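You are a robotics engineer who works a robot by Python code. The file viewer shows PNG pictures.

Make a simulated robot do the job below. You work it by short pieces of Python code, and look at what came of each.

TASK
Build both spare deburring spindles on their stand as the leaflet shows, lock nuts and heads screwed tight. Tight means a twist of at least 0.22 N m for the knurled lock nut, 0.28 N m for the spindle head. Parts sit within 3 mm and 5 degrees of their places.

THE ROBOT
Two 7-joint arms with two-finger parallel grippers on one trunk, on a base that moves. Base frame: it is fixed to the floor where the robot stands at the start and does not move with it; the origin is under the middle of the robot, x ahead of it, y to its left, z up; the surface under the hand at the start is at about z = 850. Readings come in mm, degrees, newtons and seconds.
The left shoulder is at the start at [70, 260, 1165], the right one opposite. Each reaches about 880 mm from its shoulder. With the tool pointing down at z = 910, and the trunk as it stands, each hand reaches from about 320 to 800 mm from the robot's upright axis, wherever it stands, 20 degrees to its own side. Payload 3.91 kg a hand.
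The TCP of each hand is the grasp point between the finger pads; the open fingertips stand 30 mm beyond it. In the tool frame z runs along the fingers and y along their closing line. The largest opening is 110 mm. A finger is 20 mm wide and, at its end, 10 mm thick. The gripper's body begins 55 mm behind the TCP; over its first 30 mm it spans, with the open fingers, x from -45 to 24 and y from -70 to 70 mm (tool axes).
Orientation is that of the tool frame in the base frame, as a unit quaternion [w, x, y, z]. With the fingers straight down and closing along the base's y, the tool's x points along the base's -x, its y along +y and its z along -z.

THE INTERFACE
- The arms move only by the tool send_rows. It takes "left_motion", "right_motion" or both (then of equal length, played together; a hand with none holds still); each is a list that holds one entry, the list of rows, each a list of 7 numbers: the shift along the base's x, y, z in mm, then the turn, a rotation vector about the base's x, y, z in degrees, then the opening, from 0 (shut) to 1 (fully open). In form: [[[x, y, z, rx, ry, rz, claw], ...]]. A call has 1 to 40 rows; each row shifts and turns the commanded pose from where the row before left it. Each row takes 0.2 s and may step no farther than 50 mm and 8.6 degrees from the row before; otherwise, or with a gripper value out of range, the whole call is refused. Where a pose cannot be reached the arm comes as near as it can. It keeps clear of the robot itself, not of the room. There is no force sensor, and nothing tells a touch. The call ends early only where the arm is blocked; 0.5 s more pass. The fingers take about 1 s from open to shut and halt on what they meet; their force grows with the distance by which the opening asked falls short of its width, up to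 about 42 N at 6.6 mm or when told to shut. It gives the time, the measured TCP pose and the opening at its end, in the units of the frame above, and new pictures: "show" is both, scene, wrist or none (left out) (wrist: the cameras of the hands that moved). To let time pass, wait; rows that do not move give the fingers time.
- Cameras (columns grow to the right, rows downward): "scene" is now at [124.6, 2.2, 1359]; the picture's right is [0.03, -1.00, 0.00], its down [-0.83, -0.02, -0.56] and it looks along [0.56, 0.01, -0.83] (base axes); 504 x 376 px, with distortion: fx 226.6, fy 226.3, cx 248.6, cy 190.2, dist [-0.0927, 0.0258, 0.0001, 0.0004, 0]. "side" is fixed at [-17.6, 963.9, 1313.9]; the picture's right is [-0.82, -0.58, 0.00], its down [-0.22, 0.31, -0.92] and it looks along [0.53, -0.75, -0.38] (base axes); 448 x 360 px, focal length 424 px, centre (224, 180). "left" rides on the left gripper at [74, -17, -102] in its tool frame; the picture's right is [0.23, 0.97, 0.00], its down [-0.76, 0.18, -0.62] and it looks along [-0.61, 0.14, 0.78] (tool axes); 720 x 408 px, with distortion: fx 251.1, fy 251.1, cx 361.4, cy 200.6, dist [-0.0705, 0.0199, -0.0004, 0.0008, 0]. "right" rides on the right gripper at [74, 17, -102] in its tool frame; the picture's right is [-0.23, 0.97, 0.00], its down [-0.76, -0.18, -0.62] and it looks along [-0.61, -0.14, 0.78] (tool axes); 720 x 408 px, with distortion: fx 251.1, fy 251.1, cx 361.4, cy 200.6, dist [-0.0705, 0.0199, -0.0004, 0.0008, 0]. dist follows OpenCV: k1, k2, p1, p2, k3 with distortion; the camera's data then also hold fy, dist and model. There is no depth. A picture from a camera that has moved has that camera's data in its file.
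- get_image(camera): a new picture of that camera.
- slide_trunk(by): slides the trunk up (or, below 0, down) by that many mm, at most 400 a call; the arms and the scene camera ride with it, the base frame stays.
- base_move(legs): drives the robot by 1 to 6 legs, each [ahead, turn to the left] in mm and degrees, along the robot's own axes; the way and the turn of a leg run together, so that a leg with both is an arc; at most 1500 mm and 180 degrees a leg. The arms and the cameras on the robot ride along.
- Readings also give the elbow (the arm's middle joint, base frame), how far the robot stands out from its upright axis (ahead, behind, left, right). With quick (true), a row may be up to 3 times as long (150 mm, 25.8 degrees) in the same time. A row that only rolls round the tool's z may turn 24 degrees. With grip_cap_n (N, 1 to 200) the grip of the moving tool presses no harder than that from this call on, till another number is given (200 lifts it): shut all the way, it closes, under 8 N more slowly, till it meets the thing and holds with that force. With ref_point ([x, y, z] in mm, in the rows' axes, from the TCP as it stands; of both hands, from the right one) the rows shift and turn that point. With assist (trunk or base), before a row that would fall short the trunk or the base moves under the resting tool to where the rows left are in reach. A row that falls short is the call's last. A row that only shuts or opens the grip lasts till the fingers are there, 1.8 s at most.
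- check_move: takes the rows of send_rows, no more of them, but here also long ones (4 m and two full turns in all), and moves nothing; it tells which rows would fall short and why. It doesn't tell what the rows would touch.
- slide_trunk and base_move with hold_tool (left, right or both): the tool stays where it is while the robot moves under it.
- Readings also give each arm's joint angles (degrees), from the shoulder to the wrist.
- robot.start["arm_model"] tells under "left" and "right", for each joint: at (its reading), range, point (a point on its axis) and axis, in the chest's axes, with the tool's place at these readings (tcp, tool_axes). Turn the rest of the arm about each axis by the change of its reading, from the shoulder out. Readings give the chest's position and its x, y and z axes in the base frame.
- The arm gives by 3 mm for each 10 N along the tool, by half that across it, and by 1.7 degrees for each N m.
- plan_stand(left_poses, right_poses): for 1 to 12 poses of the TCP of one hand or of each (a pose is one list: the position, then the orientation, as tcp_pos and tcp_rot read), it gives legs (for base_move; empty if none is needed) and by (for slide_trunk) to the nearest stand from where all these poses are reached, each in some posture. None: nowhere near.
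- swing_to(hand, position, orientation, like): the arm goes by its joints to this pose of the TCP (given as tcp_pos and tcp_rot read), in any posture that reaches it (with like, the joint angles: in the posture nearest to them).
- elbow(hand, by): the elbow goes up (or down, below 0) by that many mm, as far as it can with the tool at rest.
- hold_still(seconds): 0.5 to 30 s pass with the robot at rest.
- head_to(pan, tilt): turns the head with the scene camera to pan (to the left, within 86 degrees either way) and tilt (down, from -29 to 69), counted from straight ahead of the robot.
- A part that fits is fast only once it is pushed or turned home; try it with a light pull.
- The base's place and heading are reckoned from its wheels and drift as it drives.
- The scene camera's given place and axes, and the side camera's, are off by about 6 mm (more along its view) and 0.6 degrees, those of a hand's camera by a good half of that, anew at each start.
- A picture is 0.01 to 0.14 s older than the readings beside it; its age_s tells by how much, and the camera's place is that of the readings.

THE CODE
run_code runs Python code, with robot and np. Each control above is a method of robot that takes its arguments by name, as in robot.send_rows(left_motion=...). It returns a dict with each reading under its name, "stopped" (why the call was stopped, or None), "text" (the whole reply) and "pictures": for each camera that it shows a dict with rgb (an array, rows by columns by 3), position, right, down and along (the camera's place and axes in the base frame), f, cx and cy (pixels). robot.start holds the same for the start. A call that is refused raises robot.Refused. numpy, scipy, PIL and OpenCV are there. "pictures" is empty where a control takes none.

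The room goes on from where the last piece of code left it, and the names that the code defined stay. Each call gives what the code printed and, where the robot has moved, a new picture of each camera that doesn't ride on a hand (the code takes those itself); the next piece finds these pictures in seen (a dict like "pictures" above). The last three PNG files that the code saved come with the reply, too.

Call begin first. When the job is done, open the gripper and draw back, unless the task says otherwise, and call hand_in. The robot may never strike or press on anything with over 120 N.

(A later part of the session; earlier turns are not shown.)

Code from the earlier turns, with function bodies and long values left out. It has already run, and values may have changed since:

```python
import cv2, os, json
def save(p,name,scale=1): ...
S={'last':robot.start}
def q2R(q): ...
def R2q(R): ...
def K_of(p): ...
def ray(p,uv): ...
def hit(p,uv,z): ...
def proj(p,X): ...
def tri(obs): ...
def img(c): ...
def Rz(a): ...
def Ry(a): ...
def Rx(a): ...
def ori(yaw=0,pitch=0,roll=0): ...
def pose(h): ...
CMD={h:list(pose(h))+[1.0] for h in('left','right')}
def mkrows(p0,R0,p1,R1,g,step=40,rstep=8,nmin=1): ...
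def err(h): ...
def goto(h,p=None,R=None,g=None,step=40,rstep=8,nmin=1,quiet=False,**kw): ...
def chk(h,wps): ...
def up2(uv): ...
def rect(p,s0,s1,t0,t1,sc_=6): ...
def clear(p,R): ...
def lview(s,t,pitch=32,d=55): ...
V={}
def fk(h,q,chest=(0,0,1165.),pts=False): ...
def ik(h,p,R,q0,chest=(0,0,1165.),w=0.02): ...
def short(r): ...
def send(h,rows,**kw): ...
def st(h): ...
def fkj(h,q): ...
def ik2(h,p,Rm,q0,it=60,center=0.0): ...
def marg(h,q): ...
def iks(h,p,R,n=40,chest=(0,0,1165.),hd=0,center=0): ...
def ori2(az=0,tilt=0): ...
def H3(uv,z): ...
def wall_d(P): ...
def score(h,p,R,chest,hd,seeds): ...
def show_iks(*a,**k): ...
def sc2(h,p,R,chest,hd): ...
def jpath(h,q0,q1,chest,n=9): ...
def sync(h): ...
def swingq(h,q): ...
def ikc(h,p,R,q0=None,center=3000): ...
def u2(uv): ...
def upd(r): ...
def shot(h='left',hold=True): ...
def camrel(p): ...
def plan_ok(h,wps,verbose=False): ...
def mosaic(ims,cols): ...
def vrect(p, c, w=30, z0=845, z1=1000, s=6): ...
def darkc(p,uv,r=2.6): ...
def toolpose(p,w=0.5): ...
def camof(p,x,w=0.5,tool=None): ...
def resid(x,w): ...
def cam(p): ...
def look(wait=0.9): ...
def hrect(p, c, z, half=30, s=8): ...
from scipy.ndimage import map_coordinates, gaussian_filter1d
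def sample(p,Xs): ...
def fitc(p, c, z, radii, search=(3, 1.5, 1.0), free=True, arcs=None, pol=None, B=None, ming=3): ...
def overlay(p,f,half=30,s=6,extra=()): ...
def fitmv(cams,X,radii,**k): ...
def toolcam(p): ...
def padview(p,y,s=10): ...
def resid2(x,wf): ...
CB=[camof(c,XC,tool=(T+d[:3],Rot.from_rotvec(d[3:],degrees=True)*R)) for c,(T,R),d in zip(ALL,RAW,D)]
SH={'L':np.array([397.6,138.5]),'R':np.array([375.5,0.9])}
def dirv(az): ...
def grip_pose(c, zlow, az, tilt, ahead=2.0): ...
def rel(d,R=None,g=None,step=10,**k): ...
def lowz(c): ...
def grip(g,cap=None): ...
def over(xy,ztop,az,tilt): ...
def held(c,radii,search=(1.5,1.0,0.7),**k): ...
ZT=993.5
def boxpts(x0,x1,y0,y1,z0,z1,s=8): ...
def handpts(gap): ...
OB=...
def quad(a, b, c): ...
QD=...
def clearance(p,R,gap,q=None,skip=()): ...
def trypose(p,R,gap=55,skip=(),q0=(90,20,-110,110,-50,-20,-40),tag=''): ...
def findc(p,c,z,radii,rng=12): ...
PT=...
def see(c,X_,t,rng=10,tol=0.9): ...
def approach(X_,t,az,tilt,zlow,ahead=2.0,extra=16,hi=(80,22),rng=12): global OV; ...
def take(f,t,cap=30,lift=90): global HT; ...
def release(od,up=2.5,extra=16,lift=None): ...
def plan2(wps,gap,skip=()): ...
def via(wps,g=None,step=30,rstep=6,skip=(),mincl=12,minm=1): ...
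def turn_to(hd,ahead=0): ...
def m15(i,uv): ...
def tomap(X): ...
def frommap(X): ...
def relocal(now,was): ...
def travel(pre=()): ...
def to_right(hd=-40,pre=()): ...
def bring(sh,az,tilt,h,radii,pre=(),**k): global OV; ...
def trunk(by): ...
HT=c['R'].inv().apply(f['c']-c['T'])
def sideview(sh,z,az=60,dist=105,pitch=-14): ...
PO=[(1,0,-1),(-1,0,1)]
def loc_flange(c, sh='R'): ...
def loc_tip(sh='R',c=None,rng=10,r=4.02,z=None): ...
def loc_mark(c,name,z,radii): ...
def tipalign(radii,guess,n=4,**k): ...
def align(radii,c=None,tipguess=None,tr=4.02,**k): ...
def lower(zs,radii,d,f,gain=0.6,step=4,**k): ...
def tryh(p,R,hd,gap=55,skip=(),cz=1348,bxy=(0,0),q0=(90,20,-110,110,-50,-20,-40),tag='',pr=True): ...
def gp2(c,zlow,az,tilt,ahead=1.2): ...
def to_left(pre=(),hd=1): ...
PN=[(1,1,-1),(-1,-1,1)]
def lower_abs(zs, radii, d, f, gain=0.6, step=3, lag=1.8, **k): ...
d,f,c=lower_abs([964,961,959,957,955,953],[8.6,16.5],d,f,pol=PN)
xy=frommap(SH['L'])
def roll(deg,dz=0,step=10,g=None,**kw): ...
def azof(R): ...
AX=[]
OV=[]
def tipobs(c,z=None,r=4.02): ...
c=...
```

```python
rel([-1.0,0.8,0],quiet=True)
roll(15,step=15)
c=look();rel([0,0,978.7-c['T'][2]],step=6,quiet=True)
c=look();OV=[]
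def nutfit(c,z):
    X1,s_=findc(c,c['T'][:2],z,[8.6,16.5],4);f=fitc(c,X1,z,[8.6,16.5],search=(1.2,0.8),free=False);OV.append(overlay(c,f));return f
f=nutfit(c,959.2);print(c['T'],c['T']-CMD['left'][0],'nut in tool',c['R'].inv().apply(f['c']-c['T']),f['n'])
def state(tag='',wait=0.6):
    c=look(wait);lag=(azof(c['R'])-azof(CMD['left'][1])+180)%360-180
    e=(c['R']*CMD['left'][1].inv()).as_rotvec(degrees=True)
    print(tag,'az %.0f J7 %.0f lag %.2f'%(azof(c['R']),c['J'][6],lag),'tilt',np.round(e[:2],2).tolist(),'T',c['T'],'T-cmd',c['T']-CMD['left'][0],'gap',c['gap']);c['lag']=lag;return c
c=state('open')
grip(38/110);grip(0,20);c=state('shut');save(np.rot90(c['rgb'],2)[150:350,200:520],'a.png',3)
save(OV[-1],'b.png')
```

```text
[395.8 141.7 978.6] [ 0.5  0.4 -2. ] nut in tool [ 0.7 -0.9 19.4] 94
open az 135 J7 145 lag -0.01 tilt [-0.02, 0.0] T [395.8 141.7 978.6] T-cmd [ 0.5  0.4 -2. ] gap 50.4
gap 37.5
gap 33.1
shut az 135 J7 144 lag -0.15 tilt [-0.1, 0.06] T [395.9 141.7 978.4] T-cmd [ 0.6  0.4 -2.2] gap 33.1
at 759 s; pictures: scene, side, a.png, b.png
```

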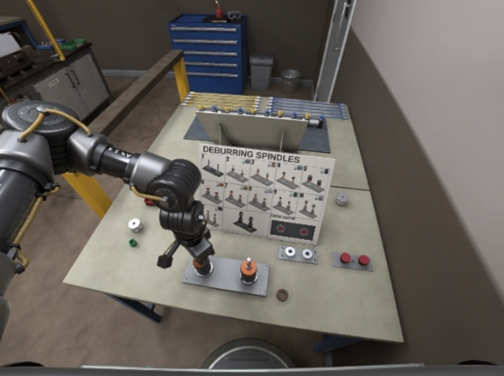

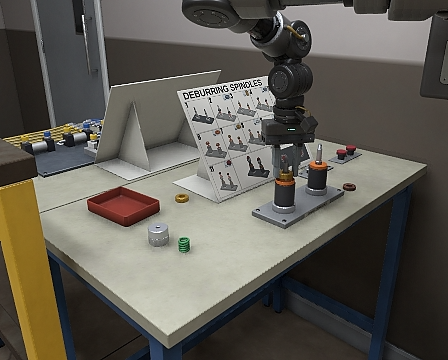

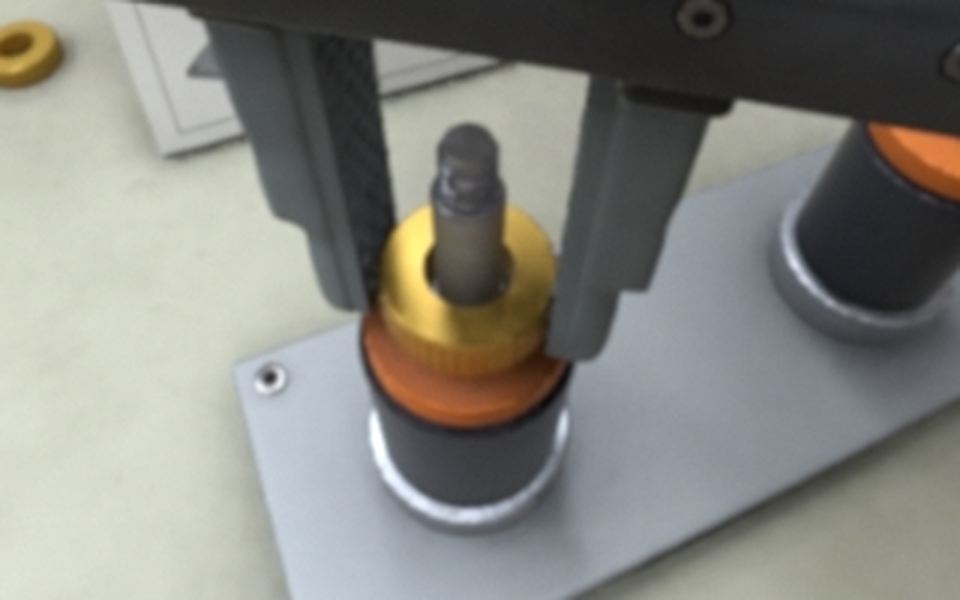

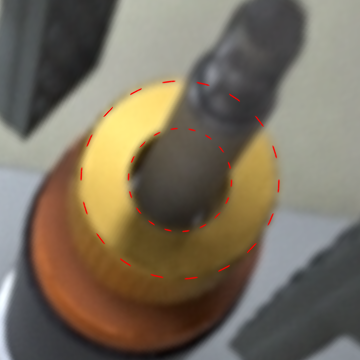

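```python
CR=[]
def crop(c): return cv2.resize(np.rot90(c['rgb'],2)[190:310,300:420],None,fx=3,fy=3,interpolation=cv2.INTER_CUBIC)
def stroke(total=300,part=60,feed=1.5,stop=0.7,step=10):
    done=0
    while done<total-1e-6:
        a=min(part,total-done);roll(-a,dz=-feed*a/360,step=step);done+=a
        c=state('%d'%done);CR.append(crop(c))
        if c['lag']>stop: print('tight?');break
    return c
CR=[crop(c)]
rel([0,0,-1.2],quiet=True)
c=stroke()
save(mosaic(CR,3),'a.png')
```

```text
60 az 75 J7 85 lag -0.11 tilt [0.03, 0.12] T [396.3 141.4 977.9] T-cmd [ 1.  -0.  -1.2] gap 33.1
120 az 15 J7 25 lag -0.06 tilt [0.09, 0.01] T [396.  141.2 977.6] T-cmd [ 0.7 -0.1 -1.3] gap 33.1
180 az -45 J7 -34 lag -0.17 tilt [0.1, -0.28] T [396.2 141.5 977.6] T-cmd [ 0.9  0.2 -1. ] gap 33.1
240 az -105 J7 -94 lag -0.13 tilt [-0.1, -0.11] T [395.6 141.6 978.3] T-cmd [ 0.3  0.2 -0.1] gap 33.1
300 az -165 J7 -154 lag 0.09 tilt [-0.23, 0.02] T [395.6 141.9 977.6] T-cmd [ 0.3  0.5 -0.6] gap 33.1
at 770 s; pictures: scene, side, a.png
```

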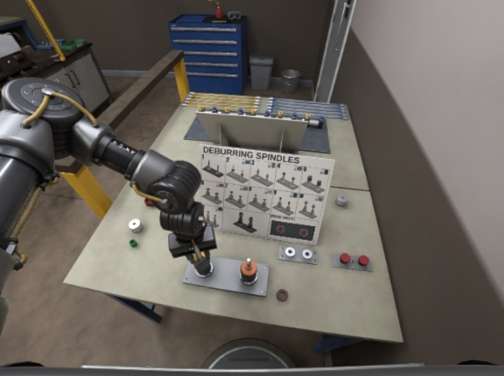

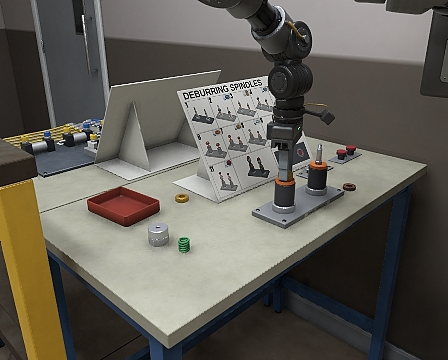

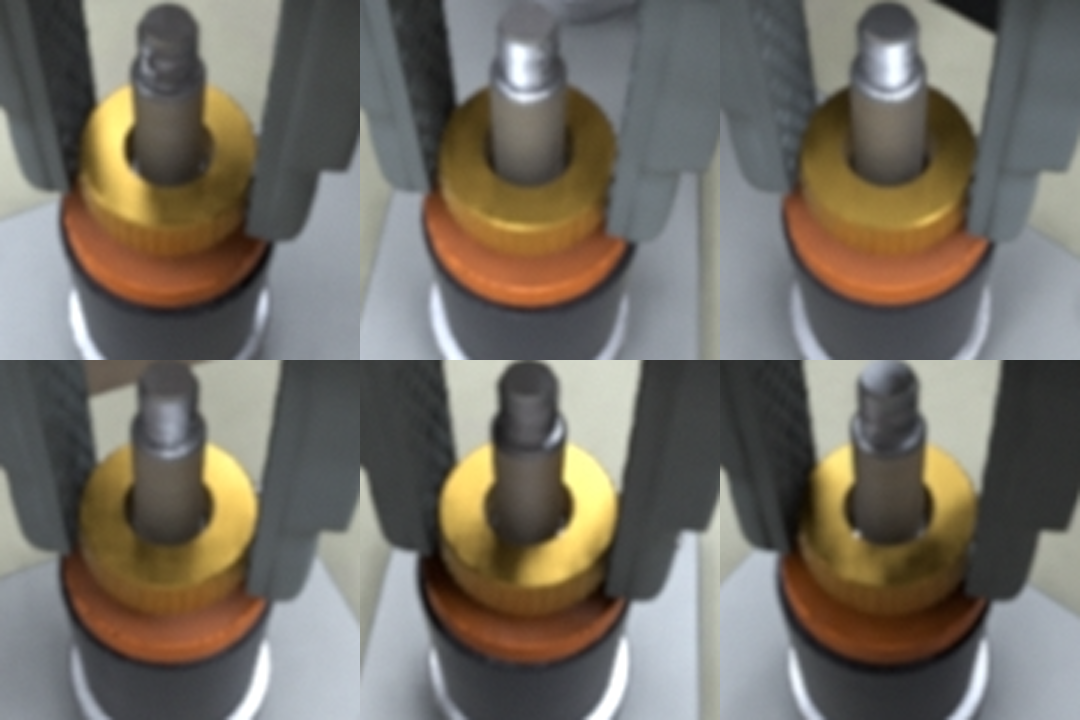

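```python
def regrip(od,back,cap=20,unload=1.2,press=1.0):
    rel([0,0,unload],quiet=True);grip((od+12)/110);roll(back,step=20)
    c0=state('open');grip((od+4)/110);grip(0,cap);rel([0,0,-press],quiet=True);return c0
CR=[]
for k in range(2):
    c0=regrip(34,135-round(azof(CMD['left'][1])) if azof(CMD['left'][1])<0 else 0);CR.append(crop(c0))
    c=stroke(300,100,feed=1.5)
    if c['lag']>0.7: break
save(mosaic(CR,4),'a.png')
```

```text
gap 46.2
open az 135 J7 144 lag -0.03 tilt [-0.06, 0.08] T [396.3 142.3 978.6] T-cmd [ 1.   0.9 -0.7] gap 46.2
gap 38.4
gap 32.7
100 az 35 J7 45 lag -0.04 tilt [0.11, 0.08] T [396.4 140.8 977.7] T-cmd [ 1.1 -0.6 -0.2] gap 32.7
200 az -65 J7 -54 lag 0.18 tilt [0.03, -0.1] T [396.2 141.4 977.6] T-cmd [0.9 0.  0.1] gap 32.9
300 az -165 J7 -154 lag -0.04 tilt [-0.23, 0.12] T [396.3 141.1 977.9] T-cmd [ 0.9 -0.3  0.8] gap 32.9
gap 46.0
open az 135 J7 145 lag 0.17 tilt [0.08, 0.18] T [396.2 140.4 979.2] T-cmd [ 0.9 -0.9  0.9] gap 46.0
gap 38.1
gap 33.2
100 az 35 J7 45 lag -0.15 tilt [0.16, -0.03] T [395.4 141.8 977.5] T-cmd [0.1 0.4 0.7] gap 33.2
200 az -65 J7 -54 lag -0.14 tilt [0.02, -0.16] T [396.  141.9 977.6] T-cmd [0.6 0.6 1.2] gap 33.2
300 az -165 J7 -154 lag -0.11 tilt [-0.29, -0.04] T [396.1 141.7 977.4] T-cmd [0.8 0.3 1.4] gap 33.0
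at 804 s; pictures: scene, side, a.png
```

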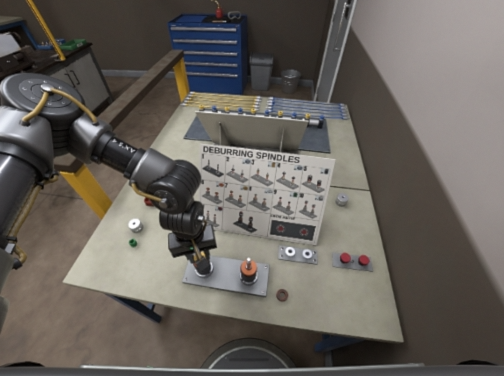

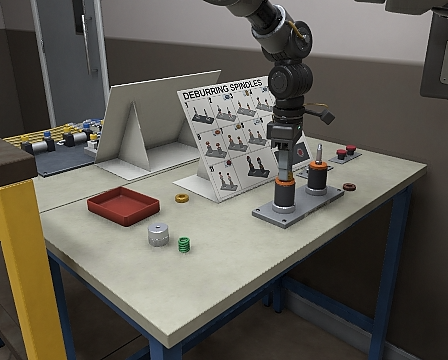

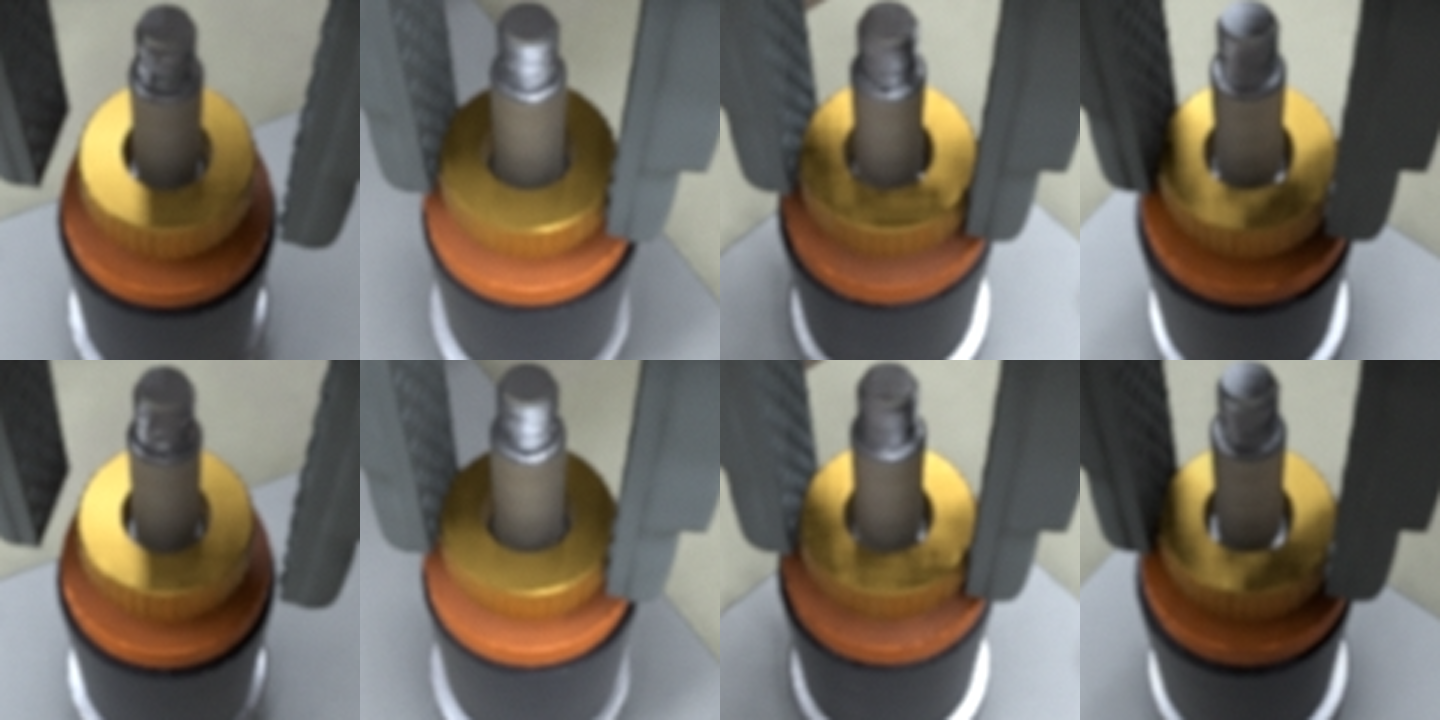

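```python
CMD['left'][0]=CMD['left'][0]+[0,0,3.75]
CR=[]
c0=regrip(34,300,unload=1.0,press=3.5);CR.append(crop(c0))
c=state('pressed');CR.append(crop(c))
c=stroke(300,50,feed=0)
save(mosaic(CR,4),'a.png')
```

```text
gap 46.1
open az 135 J7 144 lag -0.01 tilt [-0.08, 0.01] T [395.9 140.5 978.1] T-cmd [ 0.6 -0.9 -2.7] gap 46.1
gap 38.0
gap 32.9
pressed az 135 J7 144 lag -0.14 tilt [-0.02, -0.12] T [396.2 141.7 978.7] T-cmd [0.9 0.4 1.4] gap 32.9
50 az 85 J7 94 lag 0.11 tilt [-0.12, 0.01] T [395.9 140.5 977.2] T-cmd [ 0.6 -0.9 -0.1] gap 32.9
100 az 35 J7 45 lag 0.09 tilt [0.07, -0.14] T [395.8 140.4 976.4] T-cmd [ 0.5 -0.9 -0.9] gap 32.4
150 az -15 J7 -5 lag -0.03 tilt [-0.02, -0.03] T [395.5 141.8 976.7] T-cmd [ 0.2  0.5 -0.6] gap 32.4
200 az -65 J7 -55 lag 0.06 tilt [-0.1, -0.05] T [395.5 142.1 976.5] T-cmd [ 0.2  0.7 -0.8] gap 32.4
250 az -115 J7 -105 lag -0.30 tilt [-0.02, 0.1] T [395.8 142.4 975.3] T-cmd [ 0.5  1.  -2. ] gap 32.4
300 az -165 J7 -154 lag 0.08 tilt [-0.03, -0.02] T [396.7 141.9 975.4] T-cmd [ 1.4  0.5 -1.9] gap 32.4
at 825 s; pictures: scene, side, a.png
```

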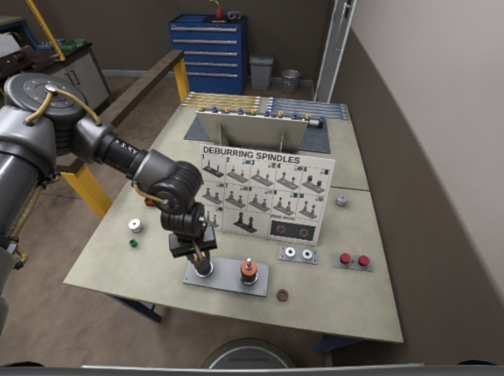

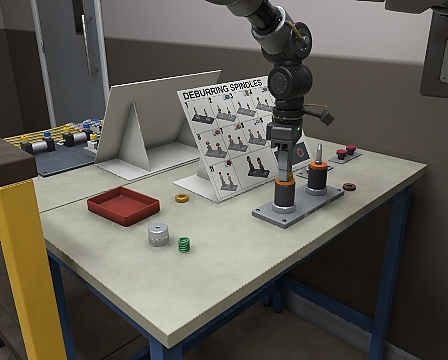

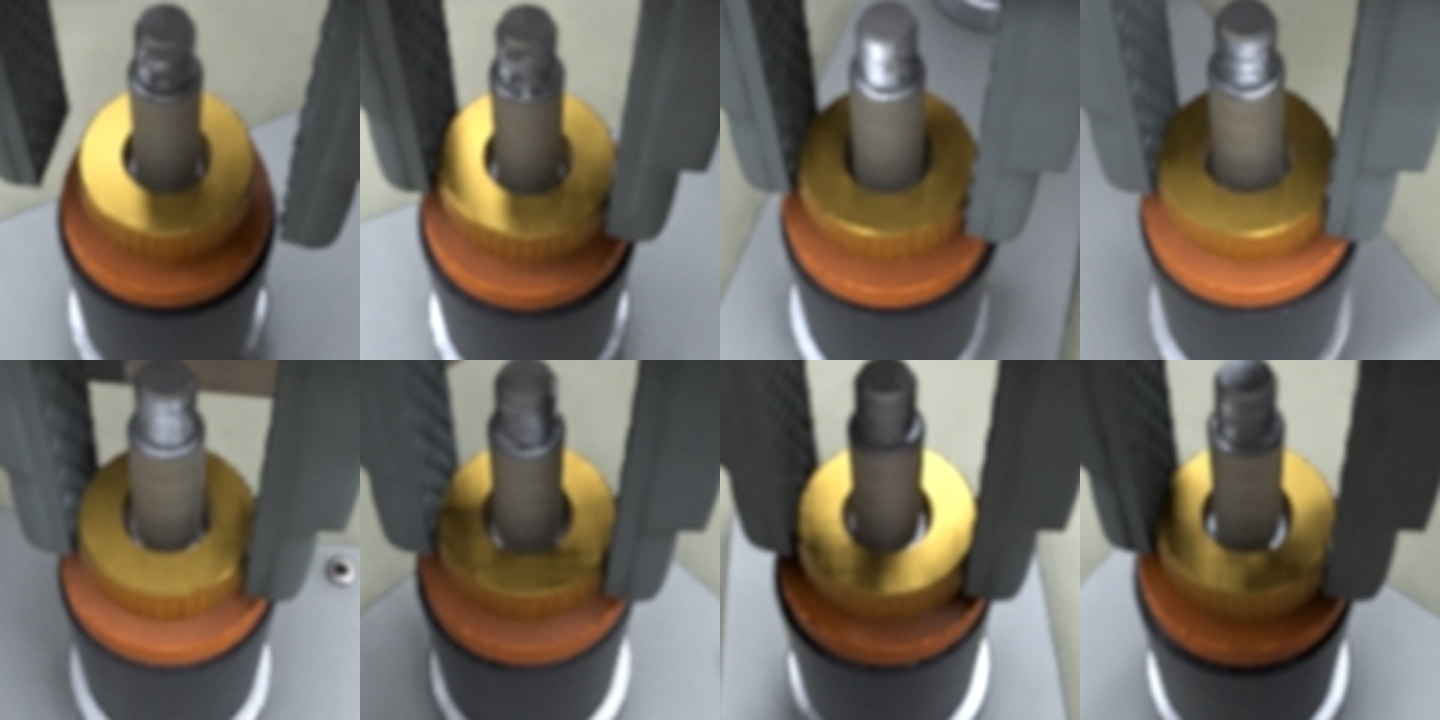

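```python
def vprof(c,r,z0,z1,xy=None,w=25):
    xy=c['T'][:2] if xy is None else xy
    d=c['position'][:2]-xy;a0=np.arctan2(d[1],d[0]);aa=a0+np.radians(np.linspace(-w,w,15));zz=np.arange(z0,z1,0.1)
    Xs=np.stack([xy[0]+r*np.cos(aa)[:,None]+0*zz,xy[1]+r*np.sin(aa)[:,None]+0*zz,zz+0*aa[:,None]],-1)
    return zz,sample(c,Xs)[0].mean(0)
def nutgap(c):
    zz,v=vprof(c,22,926,942);g=gaussian_filter1d(v[:,0]-v[:,2],4,order=1);zc=zz[g.argmax()]
    zz,v=vprof(c,17,935,953);g=gaussian_filter1d(v[:,1]/(v[:,0]+1),4,order=1);zn=zz[g.argmax()]
    print('   cover bottom %.1f nut bottom %.1f  -> nut bottom over cover bottom %.1f'%(zc,zn,zn-zc));return zn-zc
nutgap(c0)
def stroke(total=300,part=60,feed=2.0,stop=0.7,step=10):
    done=0
    while done<total-1e-6:
        a=min(part,total-done)
        if feed and done: rel([0,0,-feed*a/360],quiet=True)
        roll(-a,step=step);done+=a
        c=state('%d'%done);CR.append(crop(c))
        if c['lag']>stop: print('tight?');break
    return c
CR=[]
c0=regrip(34,300,unload=0.3,press=3.0);CR.append(crop(c0));nutgap(c0)
c=stroke(300,100,feed=2.0)
save(mosaic(CR,4),'a.png')
```

```text
cover bottom 933.1 nut bottom 952.3  -> nut bottom over cover bottom 19.2
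gap 46.4
open az 135 J7 143 lag 0.03 tilt [-0.02, 0.15] T [396.2 141.7 974.8] T-cmd [ 0.9  0.3 -2.7] gap 46.4
gap 38.3
gap 32.8
   cover bottom 932.6 nut bottom 952.2  -> nut bottom over cover bottom 19.6
100 az 35 J7 44 lag 0.07 tilt [0.07, 0.01] T [396.8 141.9 975.6] T-cmd [1.5 0.5 1.1] gap 32.8
200 az -65 J7 -55 lag 0.07 tilt [-0.17, -0.29] T [396.2 141.8 974.9] T-cmd [0.9 0.4 0.9] gap 32.8
300 az -165 J7 -154 lag 0.02 tilt [-0.02, 0.19] T [396.5 141.2 972.4] T-cmd [ 1.2 -0.2 -1.1] gap 33.5
at 842 s; pictures: scene, side, a.png
```

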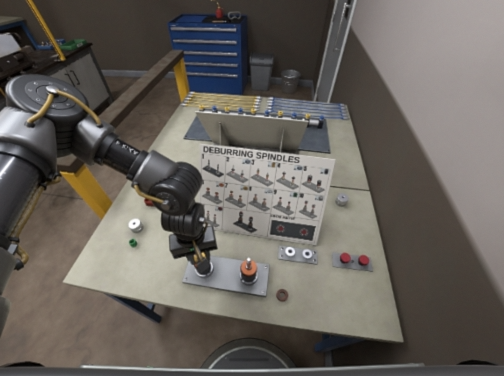

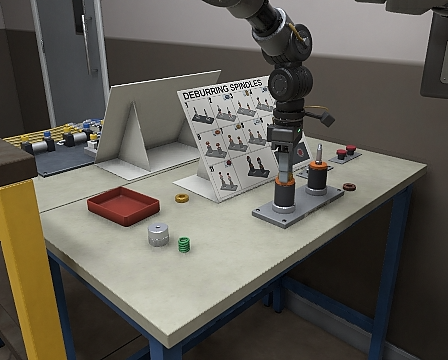

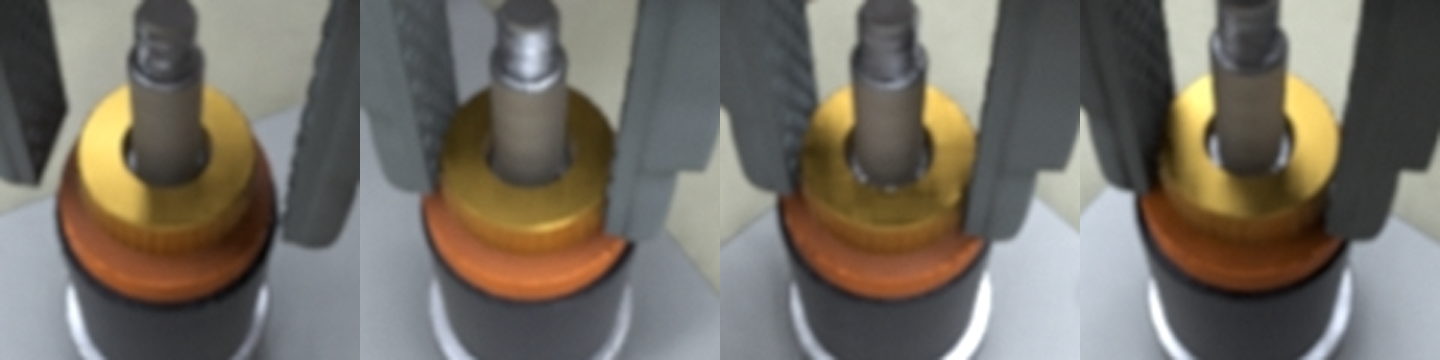

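```python
def nutz(c,z0=956):
    o=c['position'];xy=c['T'][:2];u=(o[:2]-xy)/np.linalg.norm(o[:2]-xy);near=lambda U:U[:2]@u>-0.2
    fc=fitc(c,xy,934.2,[22.0],search=(2,1,0.7),free=False,pol=[(-1,0,1)],arcs=[near])
    X1,s_=findc(c,xy,z0,[8.6,16.5],5);fn=fitc(c,X1,z0,[8.6,16.5],search=(1.2,0.8),free=False)
    v=fn['c']-o;t=((fc['c'][:2]-o[:2])@u)/(v[:2]@u);zn=o[2]+t*v[2]
    ft=max([fitc(c,fc['c'],ZT,[4.02],search=(1.5,0.8,0.6),free=False,pol=pl) for pl in(None,[-1],[1])],key=lambda x:x['n'])
    t2=((ft['c'][:2]-o[:2])@u)/(v[:2]@u)
    print('   nut top by cover %.1f (n %d,%d) by tip %.1f (n %d)'%(zn,fc['n'],fn['n'],o[2]+t2*v[2],ft['n']),'axis in tool',c['R'].inv().apply(fc['c']-c['T']));OV.extend([overlay(c,fc),overlay(c,fn)]);return zn
OV=[];nutz(AX[-1][0],959);nutz(c0)
rel([0,0,1.0],quiet=True);grip(46/110);roll(300,step=20);c0=state('open');nutz(c0)
save(mosaic(OV,4),'b.png');save(vrect(c0,c0['T'][:2],z0=915,z1=1000,s=10),'a.png')
```

```text
nut top by cover 958.5 (n 32,102) by tip 957.2 (n 69) axis in tool [ 0.7 -1.  78.3]
   nut top by cover 955.0 (n 33,92) by tip 954.5 (n 42) axis in tool [ 0.5 -0.2 40.6]
gap 46.2
open az 135 J7 143 lag -0.08 tilt [-0.05, 0.06] T [396.  142.  972.3] T-cmd [ 0.7  0.7 -2.2] gap 46.2
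   nut top by cover 954.6 (n 33,92) by tip 953.5 (n 38) axis in tool [ 0.1 -0.4 38.1]
at 848 s; pictures: scene, side, b.png, a.png
```

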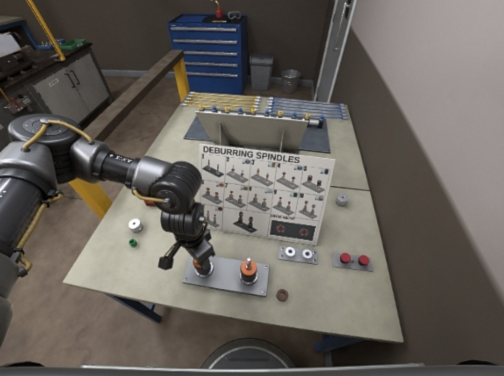

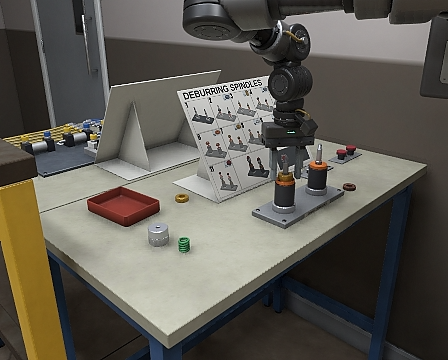

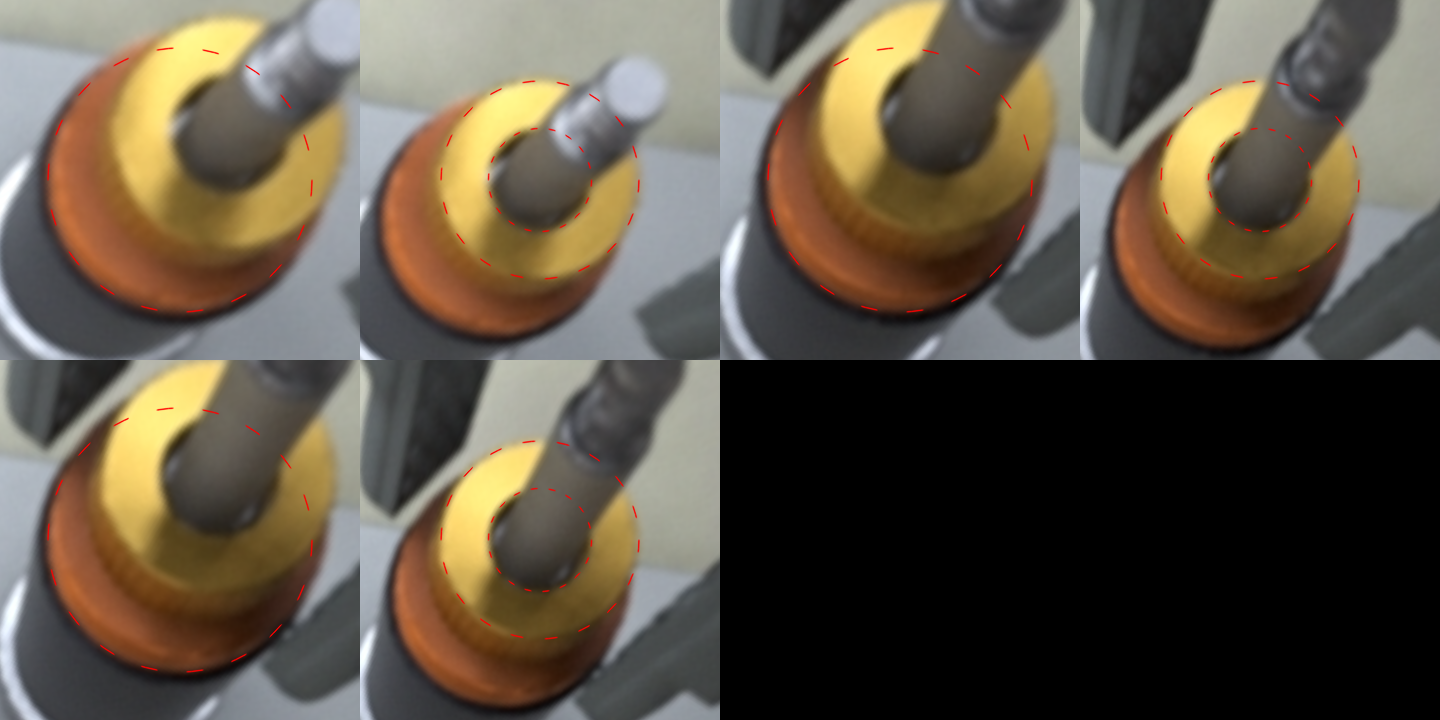

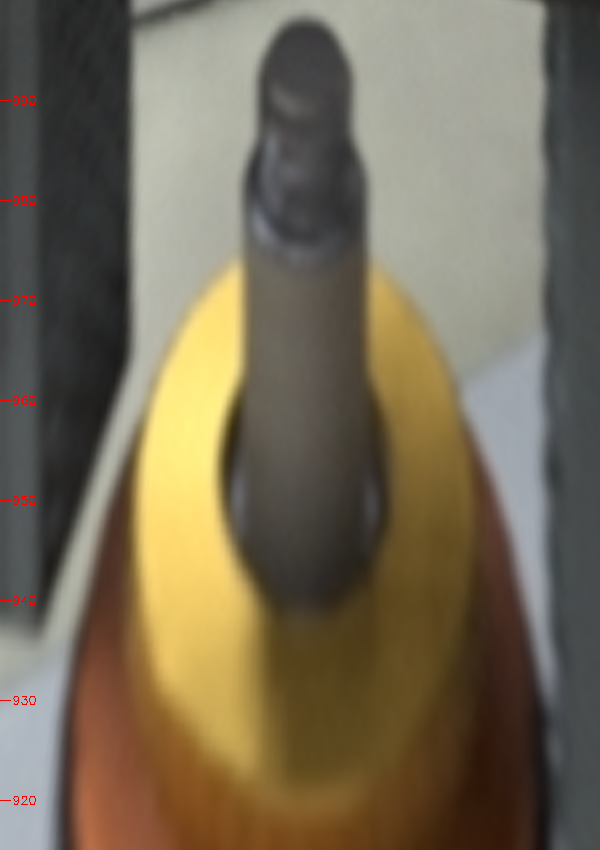

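```python
rel([0,0,2.5],quiet=True);grip(38/110);grip(0,20);rel([0,0,-1.0],quiet=True)
CR=[];c=stroke(300,50,feed=0,stop=0.6)
if c['lag']<0.6:
    c0=regrip(34,300,unload=0.6,press=1.0);nutz(c0,954)
    c=stroke(300,50,feed=0,stop=0.6)
save(mosaic(CR,6),'a.png')
```

```text
gap 38.3
gap 33.3
50 az 85 J7 94 lag 0.32 tilt [0.02, 0.08] T [396.6 141.6 974.1] T-cmd [ 1.3  0.2 -1.8] gap 33.0
100 az 35 J7 44 lag 0.13 tilt [0.14, 0.01] T [395.9 141.3 972.9] T-cmd [ 0.6 -0.1 -3. ] gap 32.3
150 az -15 J7 -5 lag 0.32 tilt [0.03, 0.01] T [396.4 141.4 973.9] T-cmd [ 1.1  0.1 -2. ] gap 33.0
200 az -65 J7 -55 lag 0.15 tilt [-0.13, -0.12] T [395.4 141.3 974.2] T-cmd [ 0.1 -0.  -1.7] gap 33.2
250 az -115 J7 -105 lag 0.12 tilt [-0.12, -0.11] T [396.2 141.5 973.4] T-cmd [ 0.9  0.1 -2.6] gap 32.6
300 az -165 J7 -154 lag 0.18 tilt [-0.21, 0.13] T [395.5 141.6 973.3] T-cmd [ 0.2  0.2 -2.7] gap 33.5
gap 46.1
open az 135 J7 144 lag 0.05 tilt [-0.01, 0.16] T [395.2 140.9 974.7] T-cmd [-0.1 -0.4 -1.9] gap 46.1
gap 37.4
gap 33.2
   nut top by cover 954.5 (n 32,101) by tip 953.2 (n 39) axis in tool [-0.5  0.2 40.5]
50 az 85 J7 95 lag 0.49 tilt [0.21, -0.14] T [396.1 141.7 973.4] T-cmd [ 0.8  0.3 -2.2] gap 33.2
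100 az 35 J7 45 lag 0.16 tilt [0.07, -0.21] T [395.1 140.8 973. ] T-cmd [-0.3 -0.5 -2.5] gap 32.3
150 az -15 J7 -5 lag 0.04 tilt [-0.08, -0.1] T [395.1 141.9 973.3] T-cmd [-0.2  0.5 -2.3] gap 33.0
200 az -65 J7 -55 lag 0.32 tilt [-0.03, -0.05] T [395.6 141.8 972.4] T-cmd [ 0.2  0.4 -3.2] gap 33.1
250 az -115 J7 -104 lag 0.21 tilt [-0.02, -0.07] T [395.7 141.4 972.4] T-cmd [ 0.4 -0.  -3.2] gap 32.3
300 az -165 J7 -154 lag 0.09 tilt [-0.13, 0.08] T [395.6 142.1 973.2] T-cmd [ 0.3  0.7 -2.3] gap 33.0
at 883 s; pictures: scene, side
```

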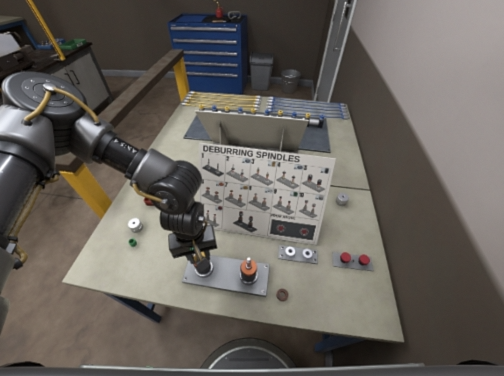

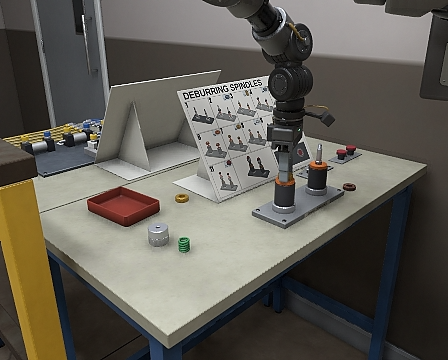

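```python
c0=regrip(34,150,cap=200,unload=0.8,press=0.5)
def qlag():
    r=S['last'];p=robot.get_image(camera='left')['pictures']['left'];p['tp'],p['tR']=pose('left');T,R=toolpose(p)
    return (azof(R)-azof(CMD['left'][1])+180)%360-180
print('lag0 %.2f'%qlag())
for a in(1,1,1,2,2,3,5,5,10,10):
    roll(-a,step=5);print(a,'lag %.2f'%qlag(),'gap',S['last']['left_finger_gap'],'J7',S['last']['left_joint angles'][6],end=' | ')
    upd(robot.hold_still(seconds=1));print('later %.2f'%qlag())
```

```text
gap 46.0
open az -15 J7 -5 lag 0.16 tilt [-0.12, -0.18] T [396.3 141.7 974.3] T-cmd [ 1.   0.3 -2.1] gap 46.0
gap 38.0
gap 32.6
lag0 0.09
1 lag 0.76 gap 32.6 J7 -5.6 | later 0.59
1 lag 0.72 gap 32.6 J7 -6.6 | later 0.79
1 lag 0.74 gap 32.5 J7 -7.7 | later 0.66
2 lag 0.61 gap 32.4 J7 -9.7 | later 0.50
2 lag 0.26 gap 32.2 J7 -12.0 | later 0.15
3 lag 0.69 gap 32.1 J7 -14.4 | later 0.66
5 lag 1.38 gap 32.2 J7 -18.8 | later 1.30
5 lag 1.16 gap 33.0 J7 -24.0 | later 1.07
10 lag 0.62 gap 32.8 J7 -34.4 | later 0.61
10 lag 0.73 gap 32.2 J7 -44.3 | later 0.65
at 904 s; pictures: scene, side
```

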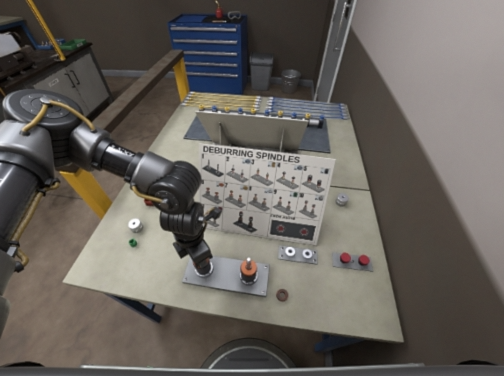

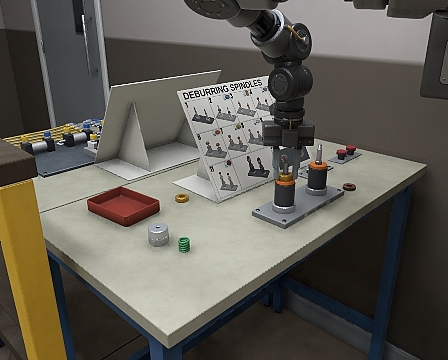

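```python
roll(1,step=5);grip(50/110);rel([0,0,25],step=8,quiet=True);rel([0,0,55],step=20)
def lowview(sh,z,az=75,dist=62,pitch=-35):
    xy=frommap(SH[sh]);return np.r_[xy+dirv(az)[:2]*dist,z],ori2(az,pitch)
p,R=lowview('L',955,az=80);trypose(p,R,110,q0=(90,40,-117,110,-50,10,40))
via([(p+[0,20,100],ori2(50,-15)),(p+[0,20,60],R),(p,R)],g=1.0)
v=look();save(np.rot90(v['rgb'],2),'a.png',2);save(vrect(v,frommap(SH['L']),z0=915,z1=985,w=35,s=12),'b.png')
```

```text
gap 50.3
left t 907.5 p [ 396.3  141.5 1052.2] err [ 1.   0.1 -3.7] [-0.2 -0.1  0.3] gap 50.3 J [ 104   17 -117  127  -64   -2  -38] elb [ 431  350 1425] cz 1346.9
 [407. 202. 955.] marg 32 [  72   51 -101  112  -45    4   45] [(42, 'spL'), (57, 'flL'), (58, 'shL')]
path 17.7 (35, 'shL')
left t 913.5 p [407.1 203.3 952. ] err [ 0.   1.7 -3. ] [ 0.2  0.  -0.1] gap 110.0 J [  78   49 -113  112  -37    5   46] elb [ 327  530 1285] cz 1352.2
at 914 s; pictures: scene, side, a.png, b.png
```

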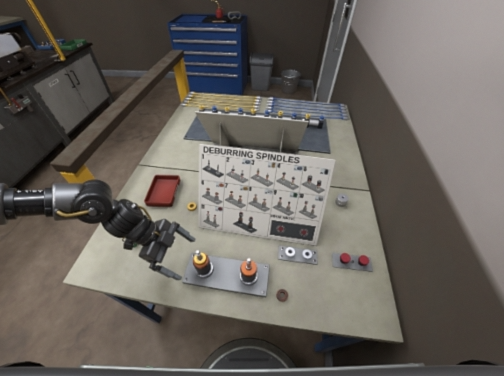

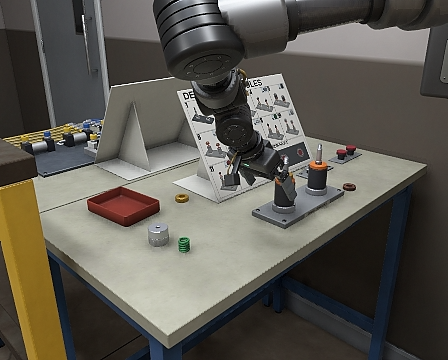

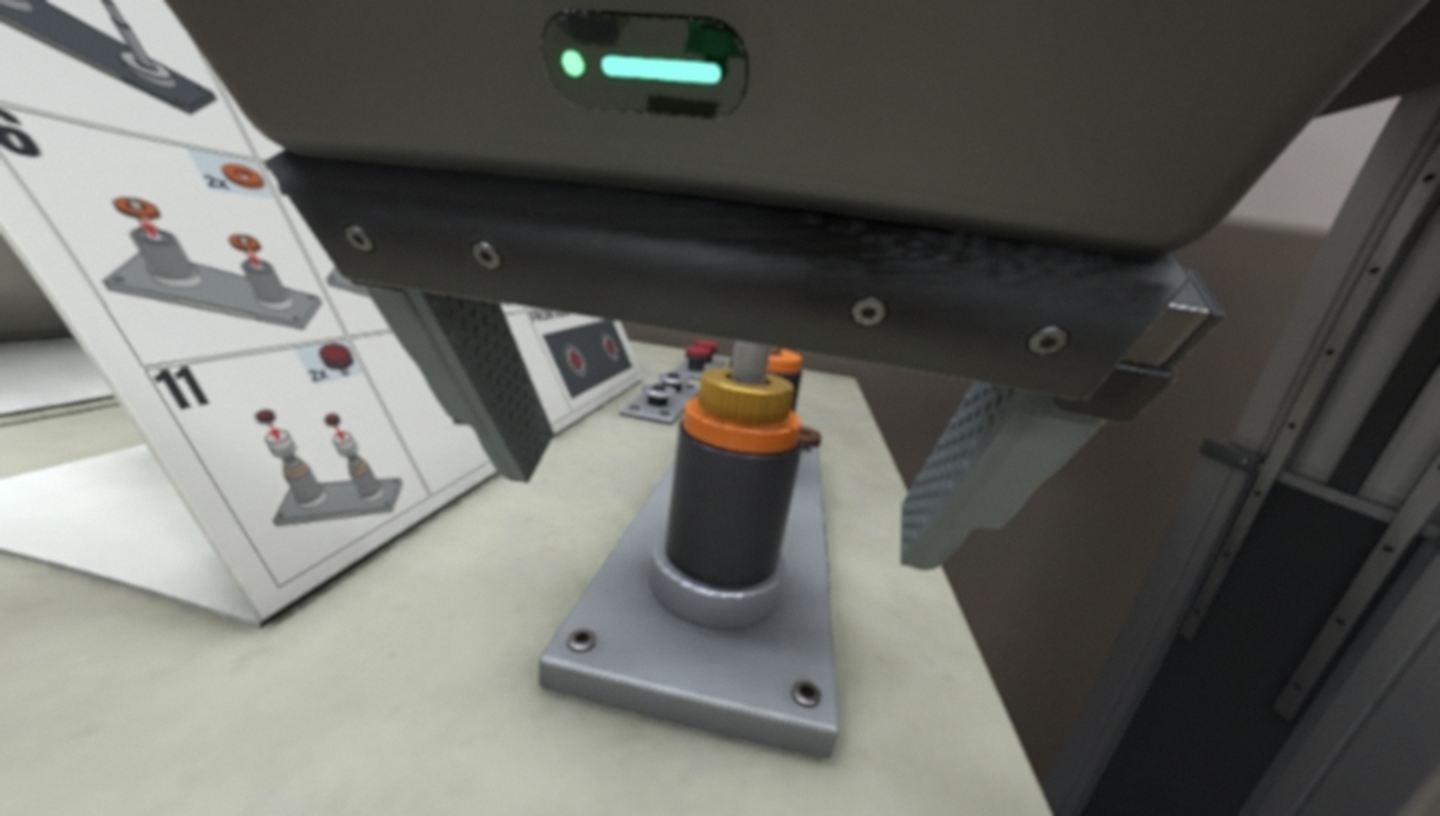

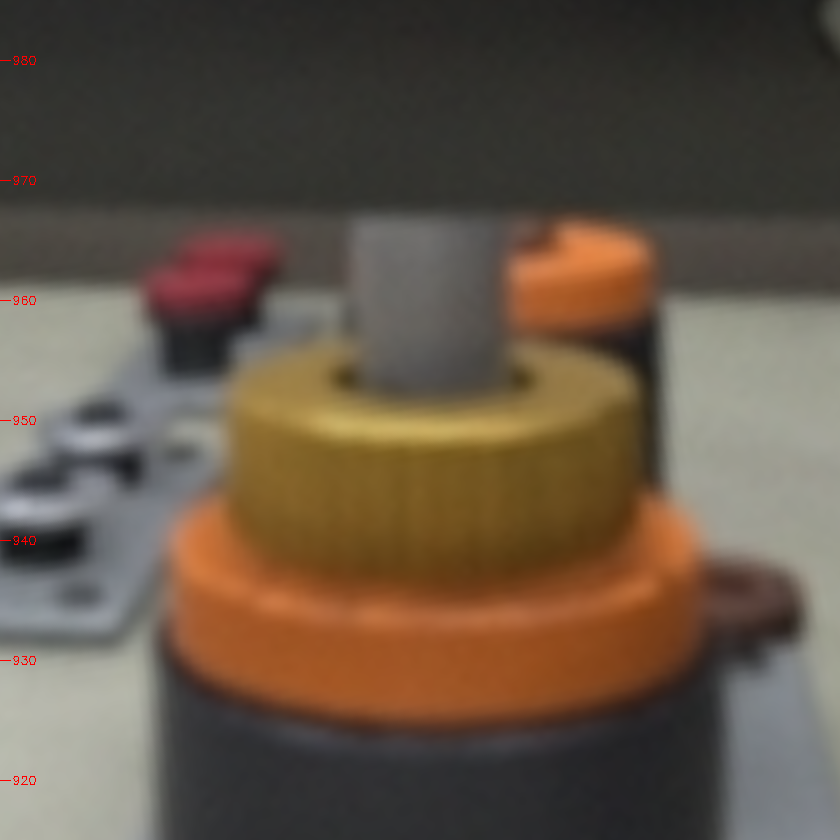

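```python
OB['ntL']=[*SH['L'],17,954]
Xs=frommap(OB['nutB'])
for az in(-90,-70,-50,-30):
    p,R=grip_pose(Xs,851.2,az,30,2);trypose(p,R,50,['nutB'],tag=az);trypose(p+[0,0,70],R,50,['nutB'],tag=az)
```

```text
-90 [647. 231. 882.] marg 23 [  75   19 -124   41  -32   41 -137] [(19, 'leaf'), (22, 'tray'), (57, 'table')]
-90 [647. 231. 952.] marg 27 [  83   25 -120   55  -39   36 -136] [(26, 'leaf'), (62, 'tray'), (127, 'table')]
-70 [644. 230. 882.] marg 36 [  73   27 -111   57  -33   19 -123] [(11, 'tray'), (26, 'leaf'), (57, 'table')]
-70 [644. 230. 952.] marg 38 [  80   32 -109   68  -39   17 -119] [(27, 'leaf'), (55, 'tray'), (127, 'table')]
-50 [641. 229. 882.] marg 43 [  70   32 -104   68  -32    1 -105] [(3, 'tray'), (25, 'leaf'), (57, 'table')]
-50 [641. 229. 952.] marg 44 [  77   36 -103   78  -38   -1 -100] [(21, 'leaf'), (50, 'tray'), (127, 'table')]
-30 [639. 227. 882.] marg 46 [  68   33 -101   75  -33  -16  -87] [(2, 'tray'), (4, 'leaf'), (57, 'table')]
-30 [639. 227. 952.] marg 44 [  76   36 -101   85  -40  -17  -79] [(14, 'leaf'), (48, 'tray'), (127, 'table')]
at 914 s; pictures: none, as the robot has not moved
```

```python
a=tri([(CB[17],(337,62)),(CB[18],(211,91)),(CB[0],(64,130))]);print(a)
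b=tri([(CB[17],(444,90)),(CB[0],(95,68)),(CB[16],(537,18))]);print(b)
for uv in[(295,203),(400,200),(420,335),(320,342)]: print(hit(V['top2'],u2(uv),878))
```

```text
(array([651.8, 399.9, 875.8]), [2.0618019539971963, 1.4952364319098257, 3.346376244966133])
(array([650.3, 294.5, 866.4]), [2.9709602272958713, 8.317748090581876, 4.960542236753808])
[804.5 397.4 878. ]
[798.9 276.  878. ]
[662.2 282.5 878. ]
[658.5 408.9 878. ]
at 914 s; pictures: none, as the robot has not moved
```

```python
QD['tray']=quad((650,405,878),(655,280,878),(800,400,878))
p,R=grip_pose(Xs,851.2,-82,30,2);trypose(p,R,48,['nutB'])
via([((410,225,1030),ori2(70,-25)),((450,250,1080),ori2(0,5)),((560,270,1060),ori2(-70,30)),(p+[0,0,90],R)],g=48/110)
f,c=approach(Xs,PT['nut'],-82,30,851.2,ahead=2,extra=14,hi=(70,25))
save(c,'a.png',2);save(np.hstack(OV[-4:]),'b.png')
```

```text
[645. 231. 882.] marg 30 [  75   23 -117   48  -33   32 -132] [(22, 'leaf'), (29, 'tray'), (57, 'table')]
path 18.1 (30, 'leaf')
left t 922.2 p [648.3 229.2 971. ] err [ 2.9 -1.7 -1.2] [ 0.  -0.3  0. ] gap 48.6 J [  88   28 -124   65  -31   30 -122] elb [ 416  419 1319] cz 1350.8
  seen [647.9 223.2 861.5] score 0.90 d [16.9 33.2] n 144 T-cmd [ 3.   0.1 -2.1]
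  seen [647.2 223.3 861.5] score 0.92 d [16.8 33.2] n 144 T-cmd [ 2.8  0.4 -2.6]
  seen [646.9 223.8 861.5] score 0.92 d [17.  33.2] n 144 T-cmd [ 2.9  1.1 -2.4]
  to go [-0.4 -0.2 -0.2]
at 928 s; pictures: scene, side, a.png, b.png
```

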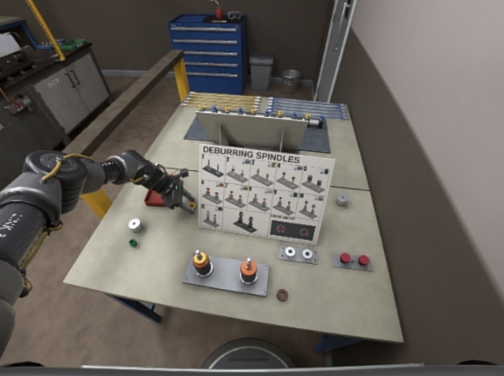

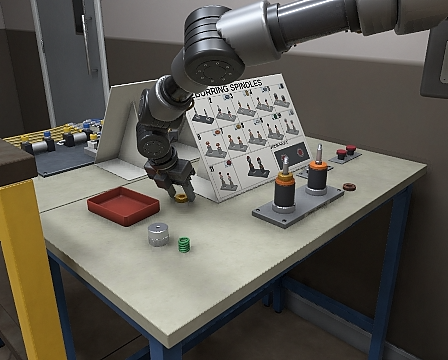

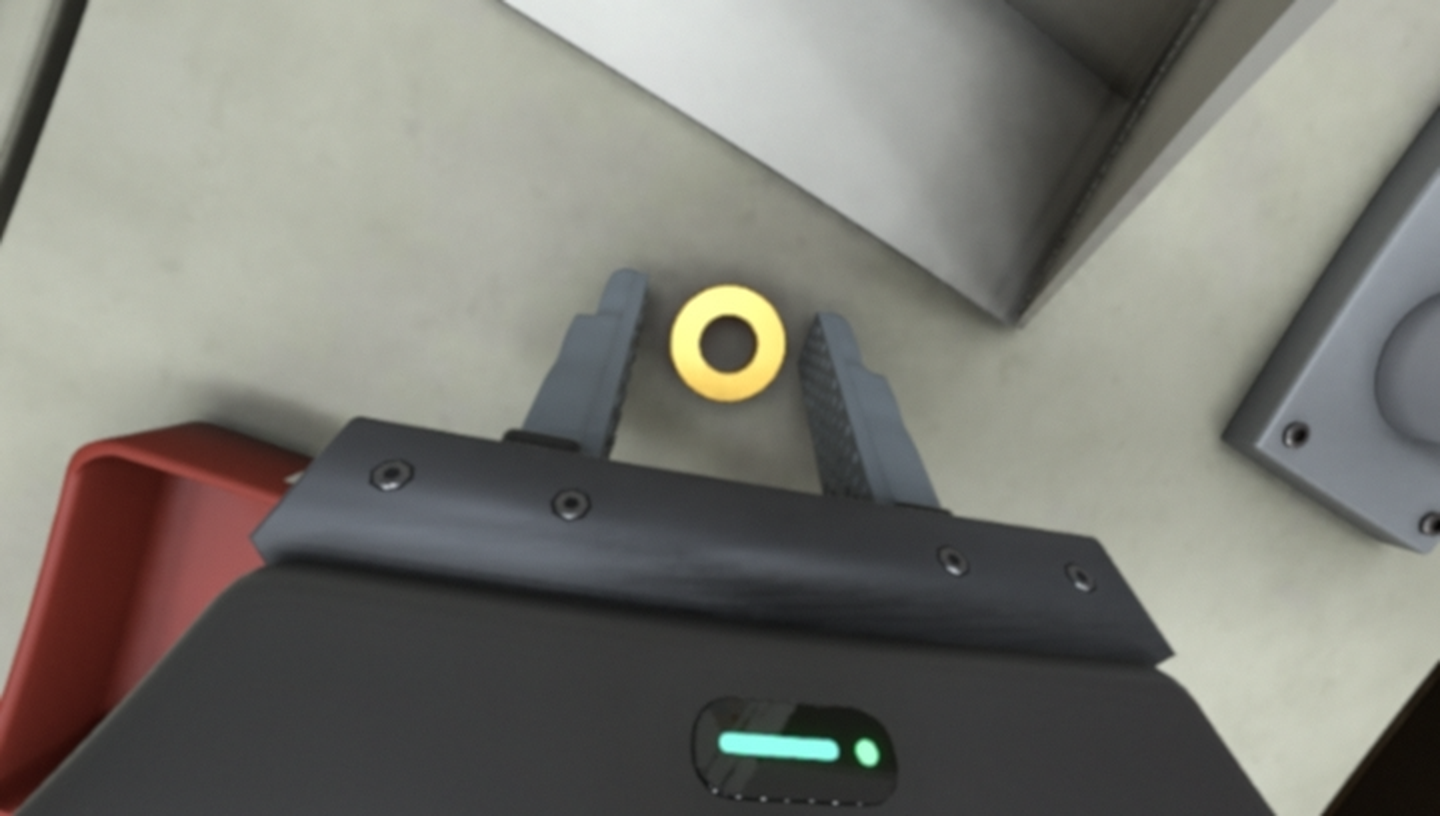

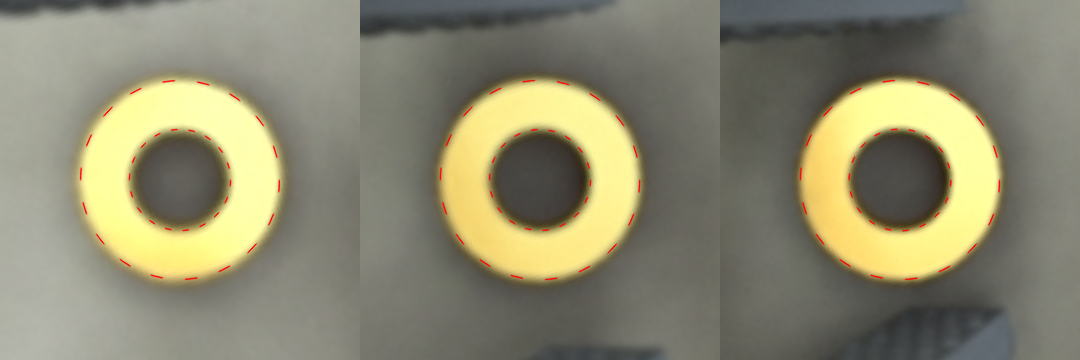

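```python
f,c=take(f,PT['nut'],lift=90);del OB['nutB']
d,f,c=bring('R',-65,30,12,[8.6,16.5],pre=[((560,260,1060),ori2(-80,30)),((440,170,1080),ori2(-75,30))],pol=PN)
```

```text
gap 38.3
gap 33.0
in tool [-3.5 -0.6 22.1] [17.1 33.3] 142
in tool [-3.4 -0.5 22.1] [17.2 32.9] 144 33.0
path 10.1 (32, 'shR')
left t 937.0 p [ 373.8   10.3 1055.1] err [ 2.7  0.4 -1.3] [-0.2  0.1  0.1] gap 33.0 J [  98   12 -117  133  -44  -33  -47] elb [ 444  311 1387] cz 1352.7
part [ 377.     3.  1010.2] 128 intool [-3.5 -0.6 22.1] tip [374.9   2.8] 72 d [-2.04, -0.2] T-cmd [ 2.   0.1 -1.3] gap 33.0
part [ 375.6    3.1 1010.1] 130 intool [-3.5 -0.5 22.1] tip [375.4   2.8] 72 d [-0.23, -0.24] T-cmd [ 2.3  0.3 -1.4] gap 33.0
at 941 s; pictures: scene, side, b.png
```

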